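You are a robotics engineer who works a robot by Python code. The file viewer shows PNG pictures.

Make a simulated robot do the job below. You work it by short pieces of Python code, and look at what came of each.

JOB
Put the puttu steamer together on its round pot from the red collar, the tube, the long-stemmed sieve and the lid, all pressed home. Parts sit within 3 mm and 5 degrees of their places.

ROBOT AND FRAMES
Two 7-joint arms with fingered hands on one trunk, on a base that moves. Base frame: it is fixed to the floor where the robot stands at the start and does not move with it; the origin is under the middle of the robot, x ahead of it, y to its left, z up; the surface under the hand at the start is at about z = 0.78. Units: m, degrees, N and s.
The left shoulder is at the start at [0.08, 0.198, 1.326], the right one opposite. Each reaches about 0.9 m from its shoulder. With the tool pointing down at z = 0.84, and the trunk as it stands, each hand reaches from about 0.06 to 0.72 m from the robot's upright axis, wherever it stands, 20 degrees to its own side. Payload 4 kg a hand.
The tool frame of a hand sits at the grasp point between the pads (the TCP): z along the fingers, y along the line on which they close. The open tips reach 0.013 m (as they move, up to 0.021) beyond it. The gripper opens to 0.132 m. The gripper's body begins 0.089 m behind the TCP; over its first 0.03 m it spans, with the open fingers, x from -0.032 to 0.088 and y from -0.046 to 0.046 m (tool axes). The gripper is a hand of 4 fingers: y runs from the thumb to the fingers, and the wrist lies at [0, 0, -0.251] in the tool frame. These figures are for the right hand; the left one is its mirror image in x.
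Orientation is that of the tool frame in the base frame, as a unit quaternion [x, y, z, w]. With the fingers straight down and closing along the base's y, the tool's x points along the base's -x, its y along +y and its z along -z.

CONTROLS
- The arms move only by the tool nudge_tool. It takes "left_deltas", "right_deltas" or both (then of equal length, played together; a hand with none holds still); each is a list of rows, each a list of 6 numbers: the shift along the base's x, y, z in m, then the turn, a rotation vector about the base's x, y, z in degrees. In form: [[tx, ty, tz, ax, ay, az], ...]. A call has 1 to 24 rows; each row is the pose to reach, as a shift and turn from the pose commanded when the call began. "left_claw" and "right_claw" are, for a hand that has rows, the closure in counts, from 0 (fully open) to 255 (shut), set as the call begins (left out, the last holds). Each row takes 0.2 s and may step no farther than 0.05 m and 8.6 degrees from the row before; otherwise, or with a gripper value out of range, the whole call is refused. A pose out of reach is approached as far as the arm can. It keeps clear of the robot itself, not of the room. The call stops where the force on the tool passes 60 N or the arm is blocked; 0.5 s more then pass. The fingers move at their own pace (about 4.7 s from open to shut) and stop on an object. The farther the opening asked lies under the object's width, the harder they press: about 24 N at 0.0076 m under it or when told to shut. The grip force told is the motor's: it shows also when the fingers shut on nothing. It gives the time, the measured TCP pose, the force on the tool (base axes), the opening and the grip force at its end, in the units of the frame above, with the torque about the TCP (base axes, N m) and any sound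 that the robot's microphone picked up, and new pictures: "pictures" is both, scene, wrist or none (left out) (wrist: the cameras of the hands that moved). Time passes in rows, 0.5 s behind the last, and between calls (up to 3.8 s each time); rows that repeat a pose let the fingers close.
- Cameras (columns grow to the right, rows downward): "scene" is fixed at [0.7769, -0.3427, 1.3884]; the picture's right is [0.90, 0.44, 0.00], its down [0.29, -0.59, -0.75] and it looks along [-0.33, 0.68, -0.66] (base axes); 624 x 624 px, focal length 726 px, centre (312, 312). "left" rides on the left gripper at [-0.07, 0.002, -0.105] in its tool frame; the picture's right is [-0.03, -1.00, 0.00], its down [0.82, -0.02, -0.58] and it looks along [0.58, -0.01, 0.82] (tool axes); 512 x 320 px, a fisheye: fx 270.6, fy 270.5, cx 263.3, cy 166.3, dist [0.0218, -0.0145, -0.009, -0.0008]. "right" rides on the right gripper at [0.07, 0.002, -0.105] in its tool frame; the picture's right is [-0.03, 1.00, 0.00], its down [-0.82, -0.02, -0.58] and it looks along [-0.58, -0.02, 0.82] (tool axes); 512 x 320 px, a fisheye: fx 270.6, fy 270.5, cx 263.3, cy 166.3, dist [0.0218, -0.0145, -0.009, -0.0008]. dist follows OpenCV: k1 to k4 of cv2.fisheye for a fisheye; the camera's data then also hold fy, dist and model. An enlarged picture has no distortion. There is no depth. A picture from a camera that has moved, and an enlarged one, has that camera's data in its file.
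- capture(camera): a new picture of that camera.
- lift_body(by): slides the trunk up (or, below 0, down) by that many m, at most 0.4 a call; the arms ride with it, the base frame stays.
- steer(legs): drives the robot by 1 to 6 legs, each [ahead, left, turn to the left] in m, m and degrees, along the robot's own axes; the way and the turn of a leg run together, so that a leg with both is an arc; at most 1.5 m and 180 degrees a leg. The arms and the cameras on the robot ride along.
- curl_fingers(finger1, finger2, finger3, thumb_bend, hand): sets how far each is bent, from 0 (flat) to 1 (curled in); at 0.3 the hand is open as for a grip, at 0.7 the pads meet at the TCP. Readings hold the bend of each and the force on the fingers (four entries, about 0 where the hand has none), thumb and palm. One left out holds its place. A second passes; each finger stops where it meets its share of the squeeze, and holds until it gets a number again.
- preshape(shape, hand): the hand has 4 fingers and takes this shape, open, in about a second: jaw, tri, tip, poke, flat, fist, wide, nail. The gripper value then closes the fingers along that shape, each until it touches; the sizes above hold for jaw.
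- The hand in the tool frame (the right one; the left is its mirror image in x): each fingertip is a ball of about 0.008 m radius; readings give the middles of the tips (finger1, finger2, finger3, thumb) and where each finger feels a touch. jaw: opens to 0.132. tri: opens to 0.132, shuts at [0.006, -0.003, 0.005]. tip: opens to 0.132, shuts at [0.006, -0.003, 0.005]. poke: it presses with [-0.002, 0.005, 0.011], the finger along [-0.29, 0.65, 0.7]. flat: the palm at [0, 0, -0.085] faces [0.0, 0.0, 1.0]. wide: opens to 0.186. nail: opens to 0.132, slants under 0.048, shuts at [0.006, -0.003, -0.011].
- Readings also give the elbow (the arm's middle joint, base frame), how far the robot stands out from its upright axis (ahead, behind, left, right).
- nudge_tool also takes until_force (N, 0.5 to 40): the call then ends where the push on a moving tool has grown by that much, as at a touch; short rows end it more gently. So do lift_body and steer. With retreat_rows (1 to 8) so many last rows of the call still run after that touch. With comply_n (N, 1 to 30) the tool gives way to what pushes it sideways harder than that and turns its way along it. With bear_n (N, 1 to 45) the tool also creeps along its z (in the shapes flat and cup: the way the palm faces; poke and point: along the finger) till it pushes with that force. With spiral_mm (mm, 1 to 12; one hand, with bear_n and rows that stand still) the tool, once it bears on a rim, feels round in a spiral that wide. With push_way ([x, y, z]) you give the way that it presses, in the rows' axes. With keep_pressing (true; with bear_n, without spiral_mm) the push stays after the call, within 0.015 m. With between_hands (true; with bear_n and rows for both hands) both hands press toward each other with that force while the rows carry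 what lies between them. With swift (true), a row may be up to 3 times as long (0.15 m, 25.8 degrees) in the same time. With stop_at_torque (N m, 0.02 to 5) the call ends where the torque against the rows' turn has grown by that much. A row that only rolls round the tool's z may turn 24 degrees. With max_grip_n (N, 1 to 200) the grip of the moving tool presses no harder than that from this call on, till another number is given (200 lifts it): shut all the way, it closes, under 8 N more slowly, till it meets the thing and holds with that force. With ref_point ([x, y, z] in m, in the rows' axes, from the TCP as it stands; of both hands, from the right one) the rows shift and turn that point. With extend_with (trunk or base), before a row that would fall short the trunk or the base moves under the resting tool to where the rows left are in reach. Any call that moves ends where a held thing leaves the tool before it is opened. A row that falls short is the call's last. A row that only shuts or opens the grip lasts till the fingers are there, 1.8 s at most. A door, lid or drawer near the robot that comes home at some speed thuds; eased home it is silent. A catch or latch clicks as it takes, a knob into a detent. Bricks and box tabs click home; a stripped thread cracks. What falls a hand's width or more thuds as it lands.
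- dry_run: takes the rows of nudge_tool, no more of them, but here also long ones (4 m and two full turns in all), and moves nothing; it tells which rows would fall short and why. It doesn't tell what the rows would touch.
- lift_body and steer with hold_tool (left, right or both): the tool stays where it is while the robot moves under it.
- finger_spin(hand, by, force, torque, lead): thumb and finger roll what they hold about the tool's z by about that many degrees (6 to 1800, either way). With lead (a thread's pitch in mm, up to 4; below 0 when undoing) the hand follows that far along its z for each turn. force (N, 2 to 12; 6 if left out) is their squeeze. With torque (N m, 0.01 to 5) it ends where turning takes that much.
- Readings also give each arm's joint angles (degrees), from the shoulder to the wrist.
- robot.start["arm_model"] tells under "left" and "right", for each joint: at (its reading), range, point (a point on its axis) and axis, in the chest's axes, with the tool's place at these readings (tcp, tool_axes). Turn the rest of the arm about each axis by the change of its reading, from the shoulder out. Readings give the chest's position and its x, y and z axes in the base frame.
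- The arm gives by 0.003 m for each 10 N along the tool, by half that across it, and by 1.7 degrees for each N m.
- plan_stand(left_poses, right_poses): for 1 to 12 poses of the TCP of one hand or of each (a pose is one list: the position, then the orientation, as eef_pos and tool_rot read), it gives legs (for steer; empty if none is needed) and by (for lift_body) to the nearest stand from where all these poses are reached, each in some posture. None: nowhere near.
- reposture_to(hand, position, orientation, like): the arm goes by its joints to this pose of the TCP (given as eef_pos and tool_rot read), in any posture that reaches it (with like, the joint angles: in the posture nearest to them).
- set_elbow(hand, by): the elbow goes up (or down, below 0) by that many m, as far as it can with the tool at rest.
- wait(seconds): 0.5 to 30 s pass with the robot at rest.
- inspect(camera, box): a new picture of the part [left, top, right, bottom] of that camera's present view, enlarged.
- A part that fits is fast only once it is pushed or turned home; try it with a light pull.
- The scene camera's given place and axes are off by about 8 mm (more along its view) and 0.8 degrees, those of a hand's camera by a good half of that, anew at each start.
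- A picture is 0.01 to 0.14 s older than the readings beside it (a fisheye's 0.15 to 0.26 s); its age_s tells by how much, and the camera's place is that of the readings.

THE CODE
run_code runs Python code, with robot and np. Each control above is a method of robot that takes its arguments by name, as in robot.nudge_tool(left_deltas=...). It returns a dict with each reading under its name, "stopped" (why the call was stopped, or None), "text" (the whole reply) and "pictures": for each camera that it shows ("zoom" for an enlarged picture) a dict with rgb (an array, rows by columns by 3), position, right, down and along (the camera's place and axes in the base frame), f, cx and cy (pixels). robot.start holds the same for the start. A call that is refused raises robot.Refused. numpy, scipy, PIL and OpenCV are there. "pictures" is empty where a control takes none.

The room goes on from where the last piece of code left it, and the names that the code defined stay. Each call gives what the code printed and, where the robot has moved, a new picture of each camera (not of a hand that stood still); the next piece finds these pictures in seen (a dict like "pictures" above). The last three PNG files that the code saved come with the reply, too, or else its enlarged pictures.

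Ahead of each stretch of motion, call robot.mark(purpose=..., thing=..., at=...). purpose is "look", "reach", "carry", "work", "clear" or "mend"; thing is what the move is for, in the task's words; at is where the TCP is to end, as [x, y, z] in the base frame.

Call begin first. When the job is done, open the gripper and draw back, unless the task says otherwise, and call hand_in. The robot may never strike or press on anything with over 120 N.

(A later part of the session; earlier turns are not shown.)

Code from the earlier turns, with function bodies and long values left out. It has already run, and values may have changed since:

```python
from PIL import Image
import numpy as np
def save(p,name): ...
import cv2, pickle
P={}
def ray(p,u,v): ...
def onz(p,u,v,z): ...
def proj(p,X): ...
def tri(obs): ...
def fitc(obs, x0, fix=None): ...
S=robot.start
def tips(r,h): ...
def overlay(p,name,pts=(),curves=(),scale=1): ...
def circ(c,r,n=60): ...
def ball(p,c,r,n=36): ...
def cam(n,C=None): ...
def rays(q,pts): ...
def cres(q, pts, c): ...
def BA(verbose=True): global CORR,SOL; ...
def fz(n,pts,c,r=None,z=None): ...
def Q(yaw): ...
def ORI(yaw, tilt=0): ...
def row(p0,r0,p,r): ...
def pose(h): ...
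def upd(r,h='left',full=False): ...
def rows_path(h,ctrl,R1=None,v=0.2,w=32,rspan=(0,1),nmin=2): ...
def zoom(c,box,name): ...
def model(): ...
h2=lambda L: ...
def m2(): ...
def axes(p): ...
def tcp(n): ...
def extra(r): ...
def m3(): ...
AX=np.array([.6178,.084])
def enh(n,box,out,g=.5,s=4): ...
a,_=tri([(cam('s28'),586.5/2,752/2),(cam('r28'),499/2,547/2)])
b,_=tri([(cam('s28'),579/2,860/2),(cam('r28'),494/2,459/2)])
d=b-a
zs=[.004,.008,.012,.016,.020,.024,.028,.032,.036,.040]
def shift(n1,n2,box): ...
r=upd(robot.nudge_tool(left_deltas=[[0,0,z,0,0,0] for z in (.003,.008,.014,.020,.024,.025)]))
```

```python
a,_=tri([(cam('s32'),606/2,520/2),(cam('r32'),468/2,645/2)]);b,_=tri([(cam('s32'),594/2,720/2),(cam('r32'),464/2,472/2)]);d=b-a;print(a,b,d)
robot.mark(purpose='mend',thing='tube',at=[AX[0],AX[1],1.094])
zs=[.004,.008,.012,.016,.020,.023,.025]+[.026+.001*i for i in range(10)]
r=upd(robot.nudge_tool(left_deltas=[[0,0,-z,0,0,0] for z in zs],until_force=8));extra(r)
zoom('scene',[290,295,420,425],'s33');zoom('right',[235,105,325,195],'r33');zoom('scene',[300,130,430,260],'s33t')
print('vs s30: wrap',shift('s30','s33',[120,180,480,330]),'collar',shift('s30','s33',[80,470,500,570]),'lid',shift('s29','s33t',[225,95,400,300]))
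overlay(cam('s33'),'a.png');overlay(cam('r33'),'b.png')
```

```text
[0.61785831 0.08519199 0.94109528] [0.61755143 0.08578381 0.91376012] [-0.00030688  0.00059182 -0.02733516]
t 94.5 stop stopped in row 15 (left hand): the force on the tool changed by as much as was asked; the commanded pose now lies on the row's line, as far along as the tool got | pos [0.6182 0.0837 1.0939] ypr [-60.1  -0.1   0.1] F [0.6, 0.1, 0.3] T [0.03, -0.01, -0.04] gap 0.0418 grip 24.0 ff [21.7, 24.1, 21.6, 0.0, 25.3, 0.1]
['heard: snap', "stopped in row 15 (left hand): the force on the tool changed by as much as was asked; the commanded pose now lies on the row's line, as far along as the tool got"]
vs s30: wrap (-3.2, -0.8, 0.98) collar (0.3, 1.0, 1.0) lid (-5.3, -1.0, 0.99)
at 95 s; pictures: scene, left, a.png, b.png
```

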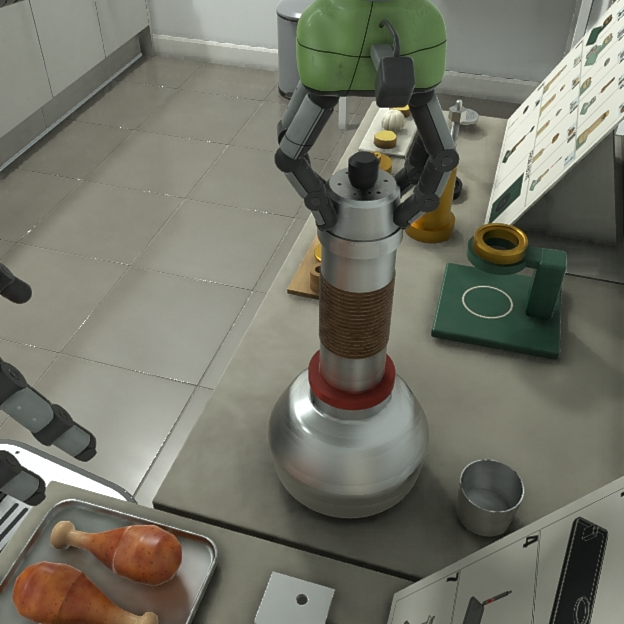

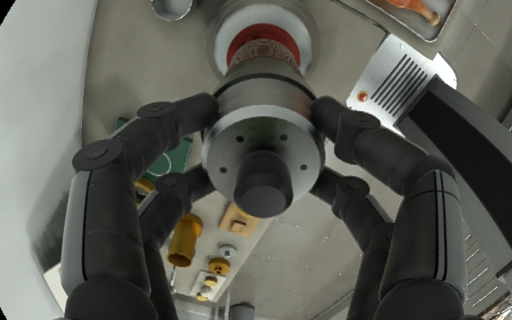

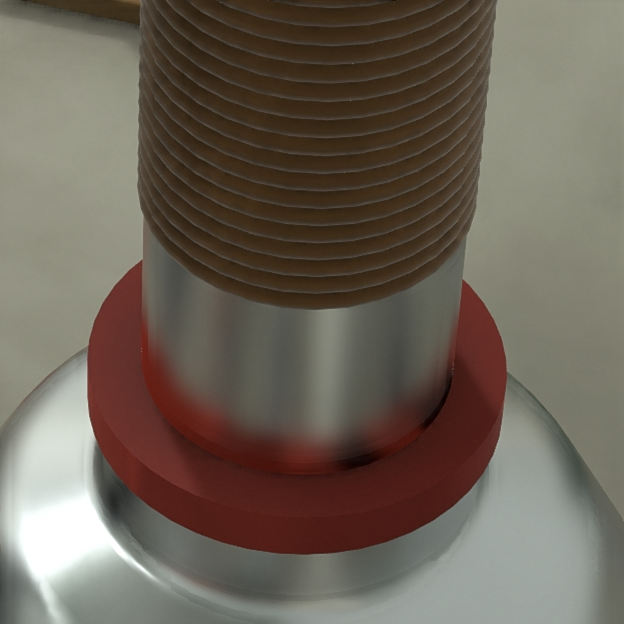

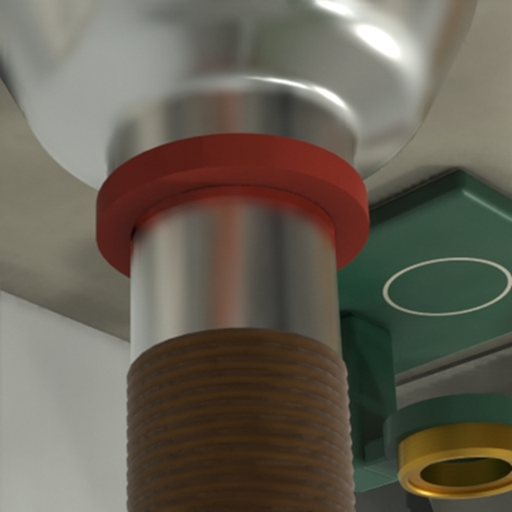

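```python
robot.mark(purpose='work',thing='lid',at=[AX[0],AX[1],1.095])
r=upd(robot.nudge_tool(left_deltas=[[0,0,z,0,0,0] for z in (.001,.002,.0032,.0032,.0032)]));extra(r)
zoom('scene',[290,295,420,425],'s34');zoom('scene',[300,130,430,260],'s34t')
print('wrap',shift('s33','s34',[120,180,480,330]),'collar',shift('s33','s34',[80,470,500,570]),'lid',shift('s33t','s34t',[225,95,400,300]))
overlay(cam('s34'),'a.png')
```

```text
t 96.0 stop None | pos [0.618  0.0839 1.0985] ypr [-60.1  -0.1   0.2] F [0.7, -1.4, -0.5] T [0.0, 0.0, -0.01] gap 0.0417 grip 24.2 ff [21.5, 23.7, 21.7, 0.0, 25.5, 0.0]
['heard: pop']
wrap (-0.3, -0.5, 0.99) collar (-0.0, -0.1, 1.0) lid (-6.0, -25.2, 0.91)
at 96 s; pictures: scene, left, a.png
```

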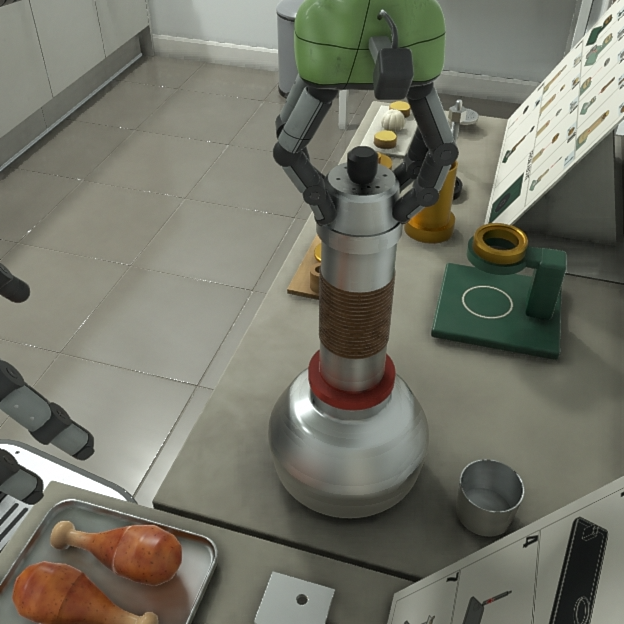

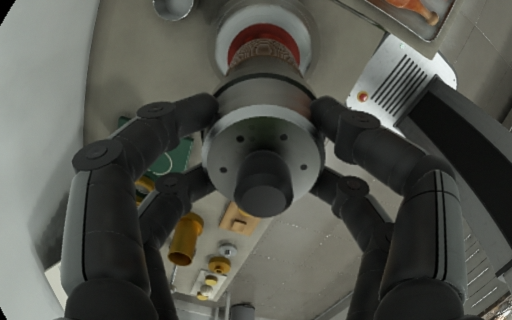

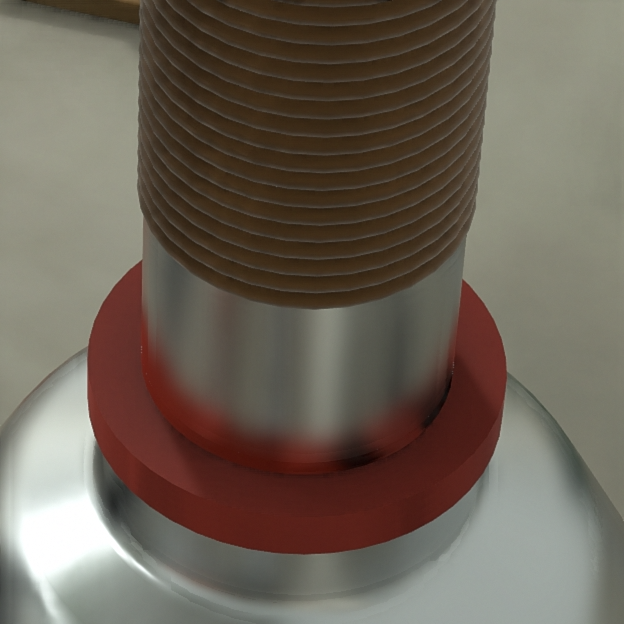

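```python
robot.mark(purpose='mend',thing='lid',at=[AX[0],AX[1],1.094])
r=upd(robot.nudge_tool(left_deltas=[[0,0,z,0,0,0] for z in (.004,.011,.017,.019)]));extra(r)
zs=[.004,.008,.012,.016,.020,.022]+[.023+.001*i for i in range(10)]
r=upd(robot.nudge_tool(left_deltas=[[0,0,-z,0,0,0] for z in zs],until_force=6));extra(r)
zoom('scene',[290,295,420,425],'s35');zoom('scene',[300,130,430,260],'s35t');zoom('right',[240,210,320,290],'r35')
print('wrap',shift('s33','s35',[120,180,480,330]),'collar',shift('s33','s35',[80,470,500,570]),'lid',shift('s33t','s35t',[225,95,400,300]))
overlay(cam('r35'),'a.png')
```

```text
t 97.3 stop None | pos [0.6172 0.0831 1.1162] ypr [-60.1  -0.1   0.2] F [-0.8, -0.6, -1.0] T [-0.01, -0.02, -0.02] gap 0.0417 grip 23.6 ff [21.6, 23.7, 21.5, 0.0, 25.3, 0.1]
[]
t 99.9 stop stopped in row 10 (left hand): the force on the tool changed by as much as was asked; the commanded pose now lies on the row's line, as far along as the tool got | pos [0.6178 0.0841 1.0948] ypr [-60.1  -0.1   0.1] F [0.3, 0.6, 1.4] T [0.05, 0.0, -0.01] gap 0.0417 grip 23.5 ff [21.9, 23.9, 21.8, 0.0, 25.4, 0.1]
["stopped in row 10 (left hand): the force on the tool changed by as much as was asked; the commanded pose now lies on the row's line, as far along as the tool got"]
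wrap (-0.2, -0.3, 0.99) collar (-0.0, -0.1, 1.0) lid (-0.5, -5.3, 0.98)
at 100 s; pictures: scene, a.png
```

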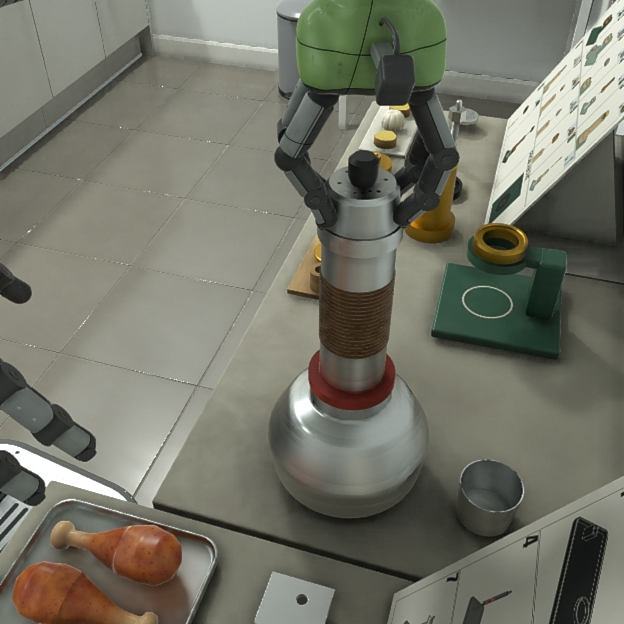

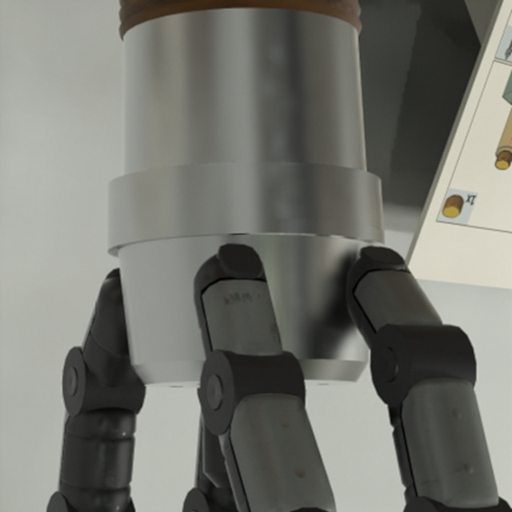

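```python
r=upd(robot.nudge_tool(left_deltas=[[0,0,-z,0,0,0] for z in (.0015,.003,.004,.005)]));extra(r)
zoom('scene',[290,295,420,425],'s36');zoom('scene',[300,130,430,260],'s36t')
print('wrap',shift('s33','s36',[120,180,480,330]),'collar',shift('s33','s36',[80,470,500,570]),'lid',shift('s33t','s36t',[225,95,400,300]))
```

```text
t 101.2 stop None | pos [0.6177 0.0839 1.0943] ypr [-60.1  -0.3   0.3] F [-0.2, -0.6, 7.8] T [0.0, 0.03, 0.01] gap 0.0418 grip 23.5 ff [22.3, 24.4, 22.8, 0.0, 26.2, 0.1]
[]
wrap (-0.4, -0.1, 0.99) collar (-0.1, 0.0, 1.0) lid (-4.0, -4.5, 0.98)
at 101 s; pictures: scene, 225_zoom.png, 226_zoom.png
```

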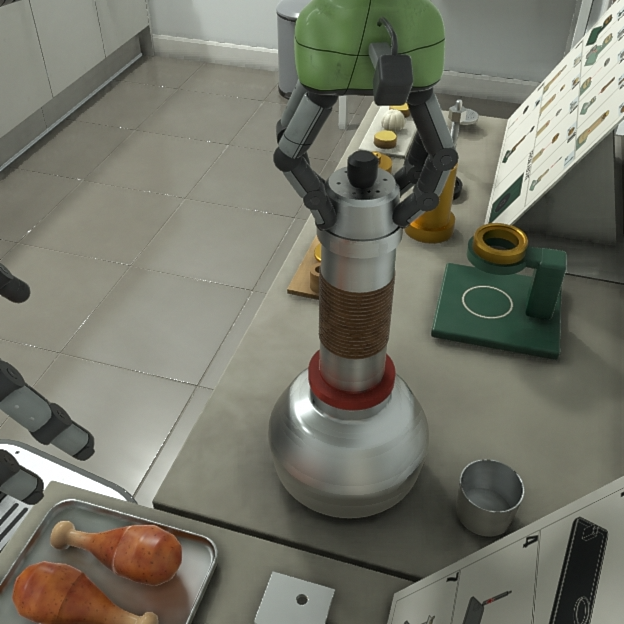

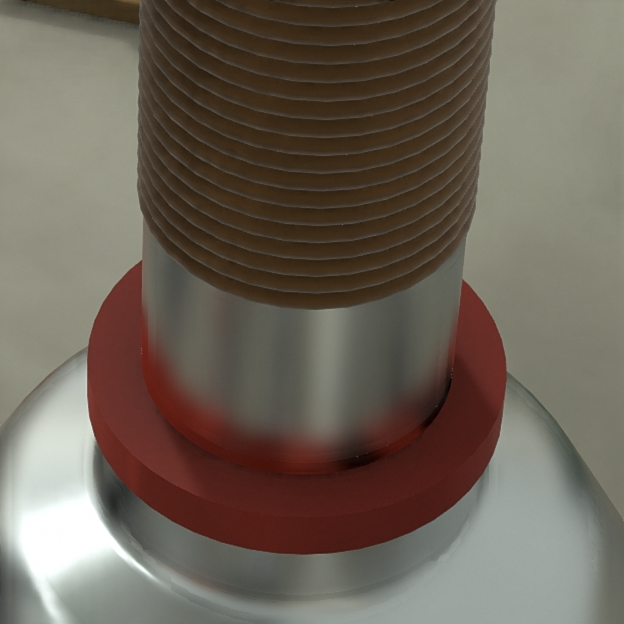

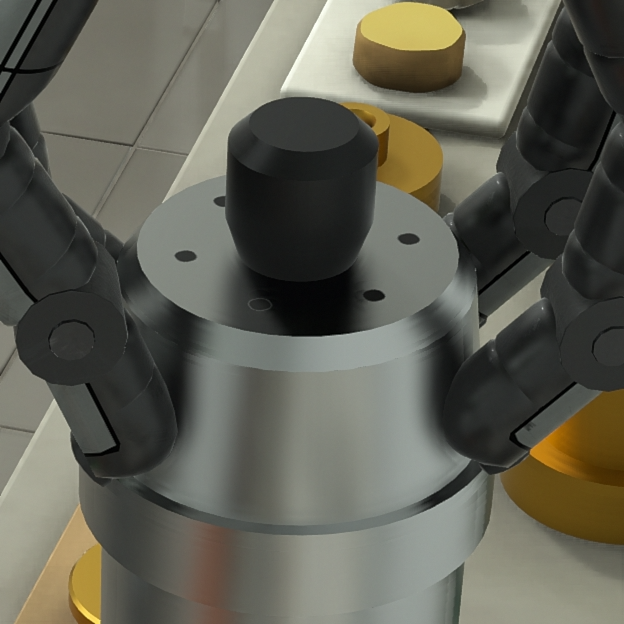

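```python
r=upd(robot.nudge_tool(left_deltas=[[.0002*i,0,-z,0,0,0] for i,z in enumerate((.0012,.0024,.0035))]));extra(r)
zoom('scene',[290,295,420,425],'s37');zoom('scene',[300,130,430,260],'s37t');zoom('right',[240,210,320,290],'r37')
print('wrap',shift('s33','s37',[120,180,480,330]),'collar',shift('s33','s37',[80,470,500,570]),'lid',shift('s33t','s37t',[225,95,400,300]))
overlay(cam('r37'),'a.png',scale=2)
```

```text
t 102.3 stop None | pos [0.6171 0.0832 1.0941] ypr [-60.1  -0.3   0.3] F [0.8, 0.8, 11.3] T [0.0, 0.08, -0.02] gap 0.0417 grip 24.6 ff [22.9, 25.1, 23.3, 0.0, 26.5, 0.1]
['heard: snap']
wrap (-1.0, -0.1, 0.99) collar (-0.2, 0.0, 1.0) lid (-3.6, -0.2, 0.99)
at 102 s; pictures: scene, a.png
```

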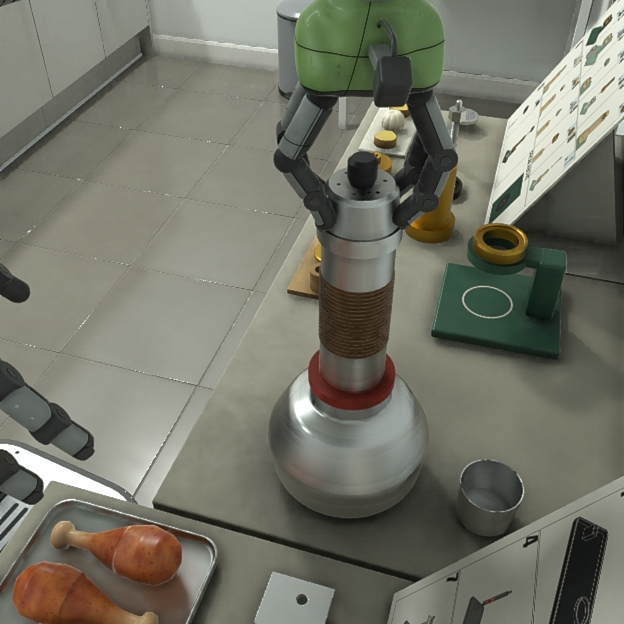

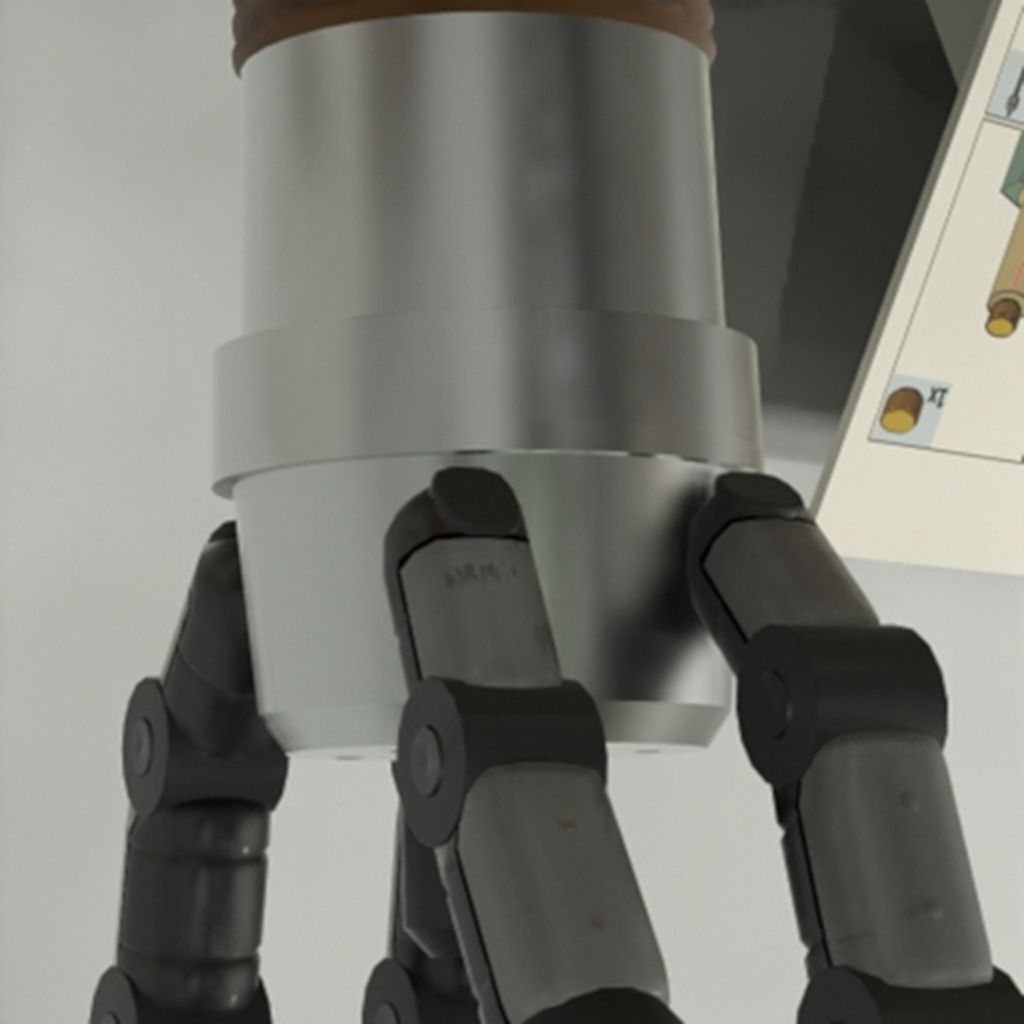

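```python
robot.mark(purpose='work',thing='lid',at=[AX[0],AX[1],1.095])
r=upd(robot.nudge_tool(left_deltas=[[0,0,z,0,0,0] for z in (.002,.0045,.007,.0085,.009,.009,.009)]));extra(r)
fz_=r['left_wrist_force'][2];up=0
if fz_>-1.6:
    up=min(.002,(fz_+1.9)/1700)
    r=upd(robot.nudge_tool(left_deltas=[[0,0,up,0,0,0]]*3));extra(r)
zoom('scene',[290,295,420,425],'s38');zoom('scene',[300,130,430,260],'s38t')
print(up,'wrap',shift('s33','s38',[120,180,480,330]),'collar',shift('s33','s38',[80,470,500,570]),'lid',shift('s33t','s38t',[225,95,400,300]))
save(P['s38t'],'a.png')
```

```text
t 104.2 stop None | pos [0.6178 0.0842 1.0956] ypr [-60.1  -0.1   0.1] F [-0.3, -0.3, -3.4] T [-0.05, 0.05, 0.03] gap 0.0419 grip 24.2 ff [21.3, 23.6, 22.0, 0.1, 25.2, 0.0]
[]
0 wrap (-0.0, -0.1, 1.0) collar (-0.0, -0.0, 1.0) lid (-0.2, -0.3, 1.0)
at 104 s; pictures: scene, a.png
```

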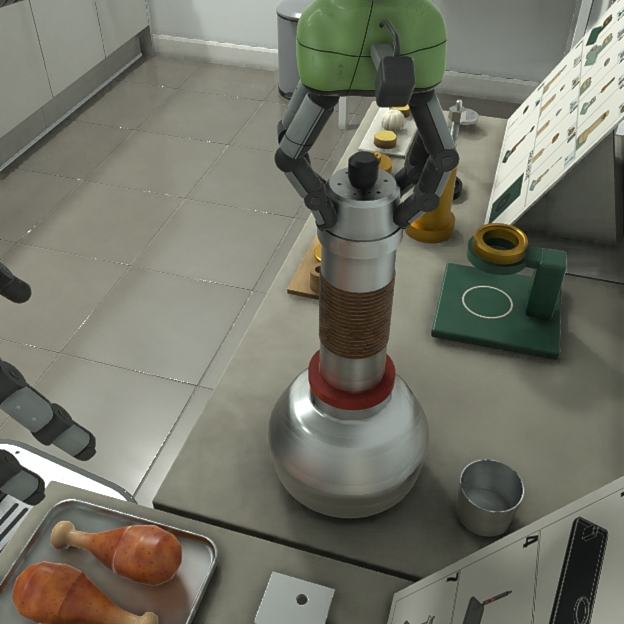

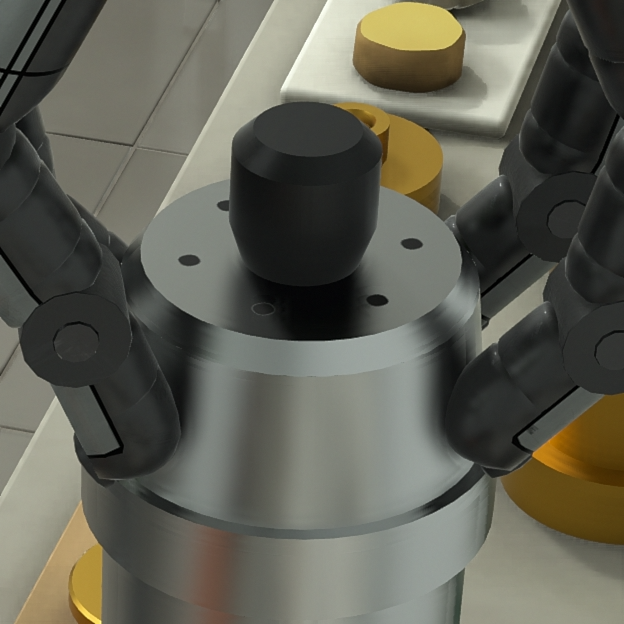

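```python
E=[.53,.26,1.12]
robot.mark(purpose='clear',thing='lid',at=E)
r=upd(robot.nudge_tool(left_deltas=[[0,0,-.002,0,0,0]]*5,left_claw=0));extra(r)
assert r['left_finger_gap']>.068
p,R=pose('left')
rr=rows_path('left',[p+[-.005,.009,.045],E],None,v=.18)
t=robot.dry_run(left_deltas=rr)['text'];print(t);assert t.startswith('every')
r=upd(robot.nudge_tool(left_deltas=rr));extra(r)
zoom('scene',[290,295,420,425],'s39');zoom('scene',[300,130,430,260],'s39t')
print('wrap',shift('s33','s39',[120,180,480,330]),'collar',shift('s33','s39',[80,470,500,570]),'lid',shift('s33t','s39t',[225,95,400,300]))
zoom('scene',[160,135,550,525],'s39w');zoom('right',[165,45,395,280],'r39w')
save(P['s39w'],'a.png');Image.fromarray(np.asarray(P['r39w']['rgb']).astype(np.uint8)[::-1,::-1]).resize((1024,1024),Image.BICUBIC).save('b.png')
now=robot.capture(camera='scene')['pictures']['scene']['rgb']
Image.fromarray(np.hstack([np.asarray(S['pictures']['scene']['rgb']),np.asarray(now)]).astype(np.uint8)).save('c.png')
```

```text
t 105.7 stop None | pos [0.6183 0.0838 1.0936] ypr [-60.1  -0.1   0.2] F [0.5, 0.5, 0.3] T [-0.01, 0.02, 0.01] gap 0.1077 grip 0.1 ff [0.0, 0.0, 0.0, 0.0, 0.1, 0.0]
[]
left hand would fall short: row 6, 7, 8 (row 6: joint 3, 4, 6 at its end (1 is at the shoulder); short by 0.032 m and 0.0 degrees; the last pose is in reach with the trunk moved by 0.05 m; with extend_with the robot looks for a place from which the rows are in reach)
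left fingertips at the last pose, as now bent (base frame): [[0.602, 0.281, 1.115], [0.584, 0.312, 1.115], [0.458, 0.24, 1.115], [0.476, 0.207, 1.115]]
Traceback (most recent call last):
  File "code55", line 8, in <module>
    t=robot.dry_run(left_deltas=rr)['text'];print(t);assert t.startswith('every')
                                                            ~~~~~~~~~~~~^^^^^^^^^
AssertionError
at 106 s; pictures: scene, left
```

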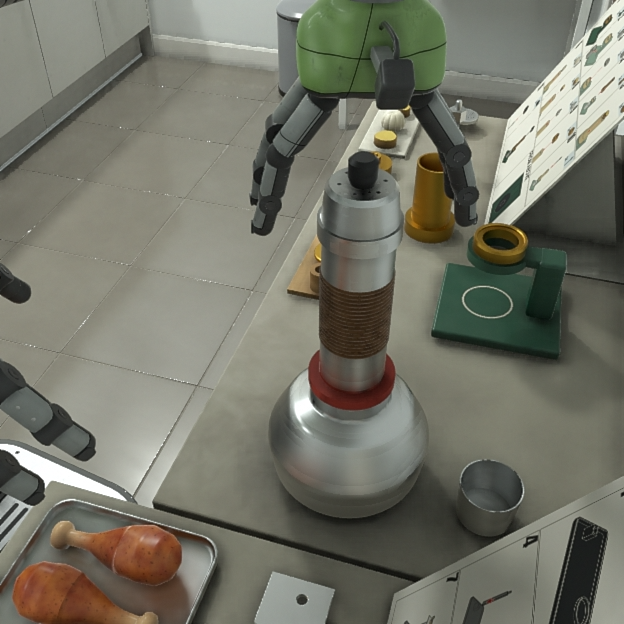

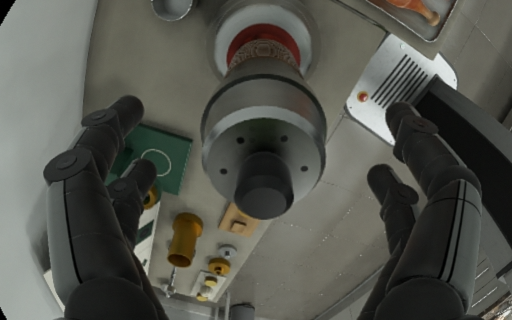

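```python
E=[.55,.27,1.08]
p,R=pose('left')
rr=rows_path('left',[p+[-.02,.035,.04],E],None,v=.18)
t=robot.dry_run(left_deltas=rr)['text'];print(t);assert t.startswith('every')
robot.mark(purpose='clear',thing='lid',at=E)
r=upd(robot.nudge_tool(left_deltas=rr));extra(r)
zoom('scene',[290,295,420,425],'s39');zoom('scene',[300,130,430,260],'s39t')
print('wrap',shift('s33','s39',[120,180,480,330]),'collar',shift('s33','s39',[80,470,500,570]),'lid',shift('s33t','s39t',[225,95,400,300]))
zoom('scene',[160,135,550,525],'s39w');zoom('right',[165,45,395,280],'r39w')
save(P['s39w'],'a.png');Image.fromarray(np.asarray(P['r39w']['rgb']).astype(np.uint8)[::-1,::-1]).resize((1024,1024),Image.BICUBIC).save('b.png')
now=robot.capture(camera='scene')['pictures']['scene']['rgb']
Image.fromarray(np.hstack([np.asarray(S['pictures']['scene']['rgb']),np.asarray(now)]).astype(np.uint8)).save('c.png')
```

```text
every row is in reach
left fingertips at the last pose, as now bent (base frame): [[0.623, 0.292, 1.075], [0.605, 0.323, 1.075], [0.477, 0.249, 1.075], [0.496, 0.217, 1.074]]
t 108.4 stop None | pos [0.5488 0.2711 1.0803] ypr [-60.1  -0.1   0.1] F [-0.8, 1.0, 0.5] T [0.02, -0.01, -0.01] gap 0.1319 grip 0.1 ff [0.1, 0.0, 0.0, 0.1, 0.0, 0.0]
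[]
wrap (-0.3, -0.4, 0.99) collar (-0.1, -0.0, 1.0) lid (-1.0, -0.6, 0.89)
at 108 s; pictures: scene, left, a.png, b.png, c.png
```

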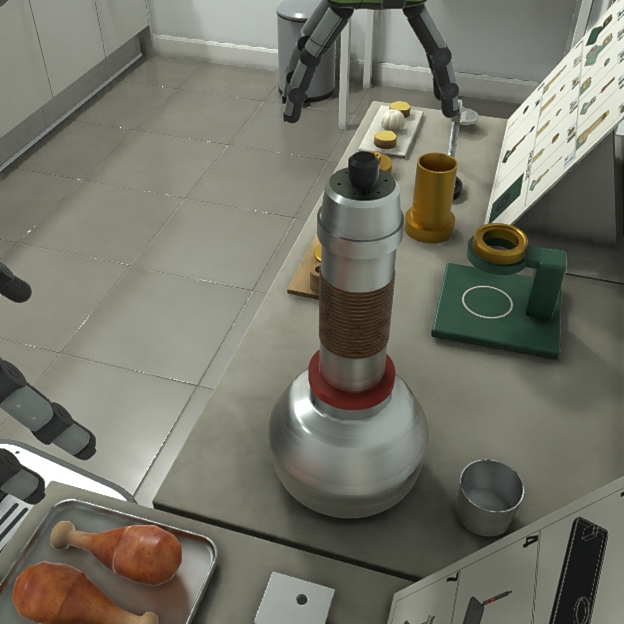

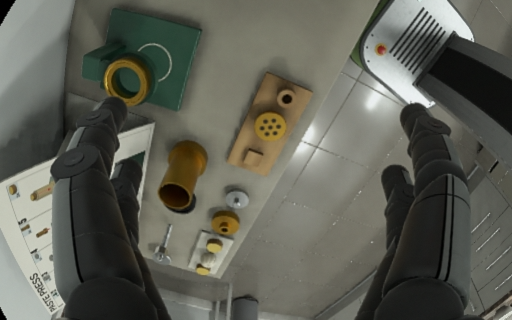

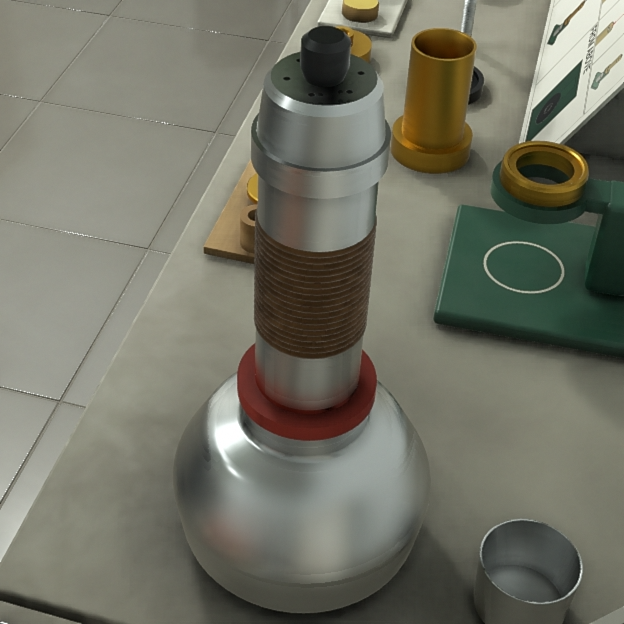

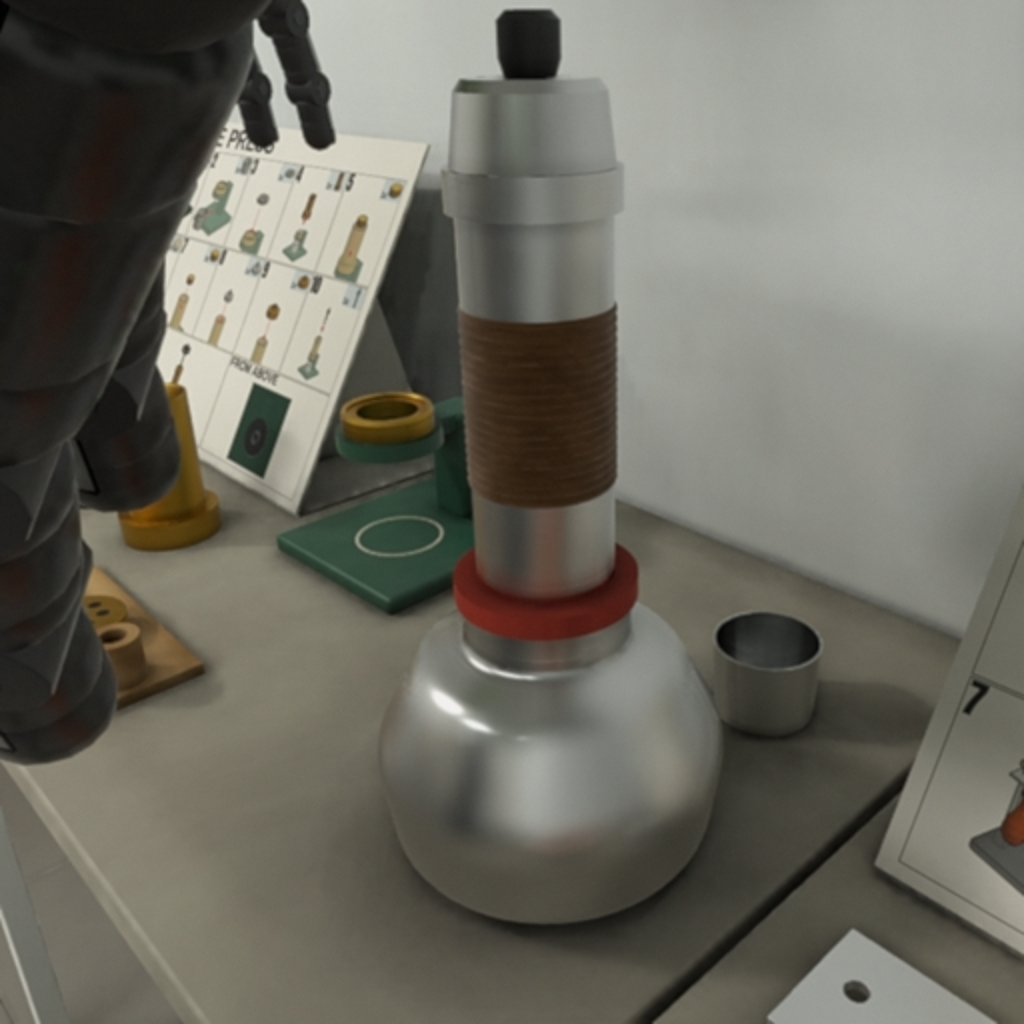

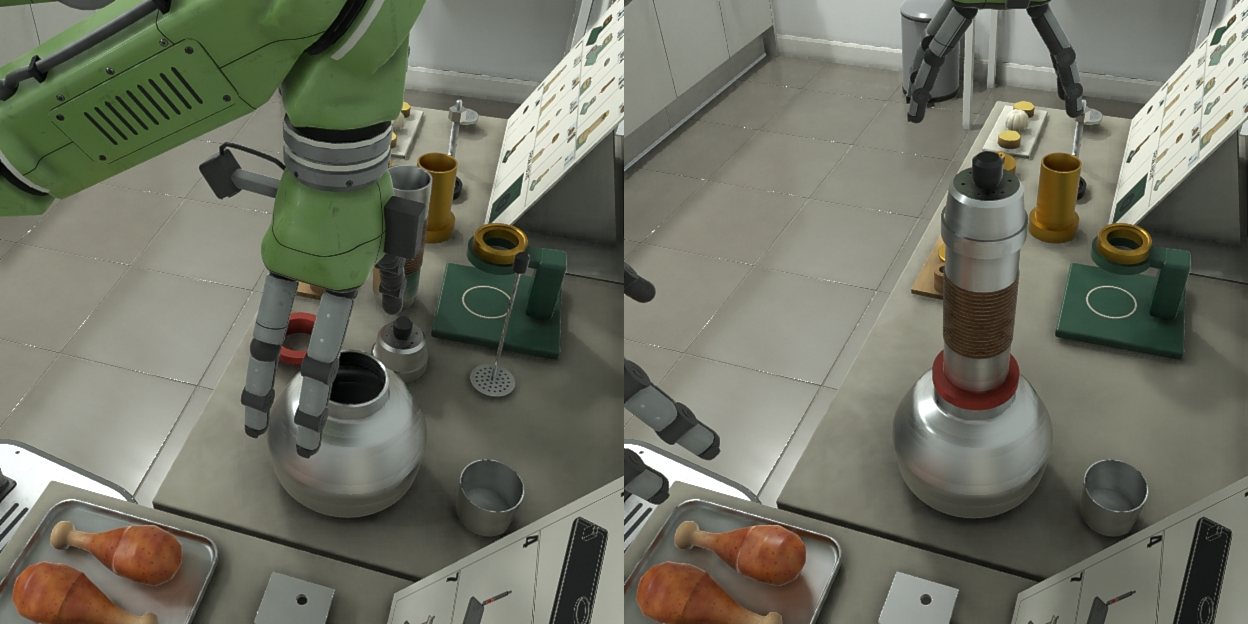

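Request:
hand_in()

```text
Handed in.
```

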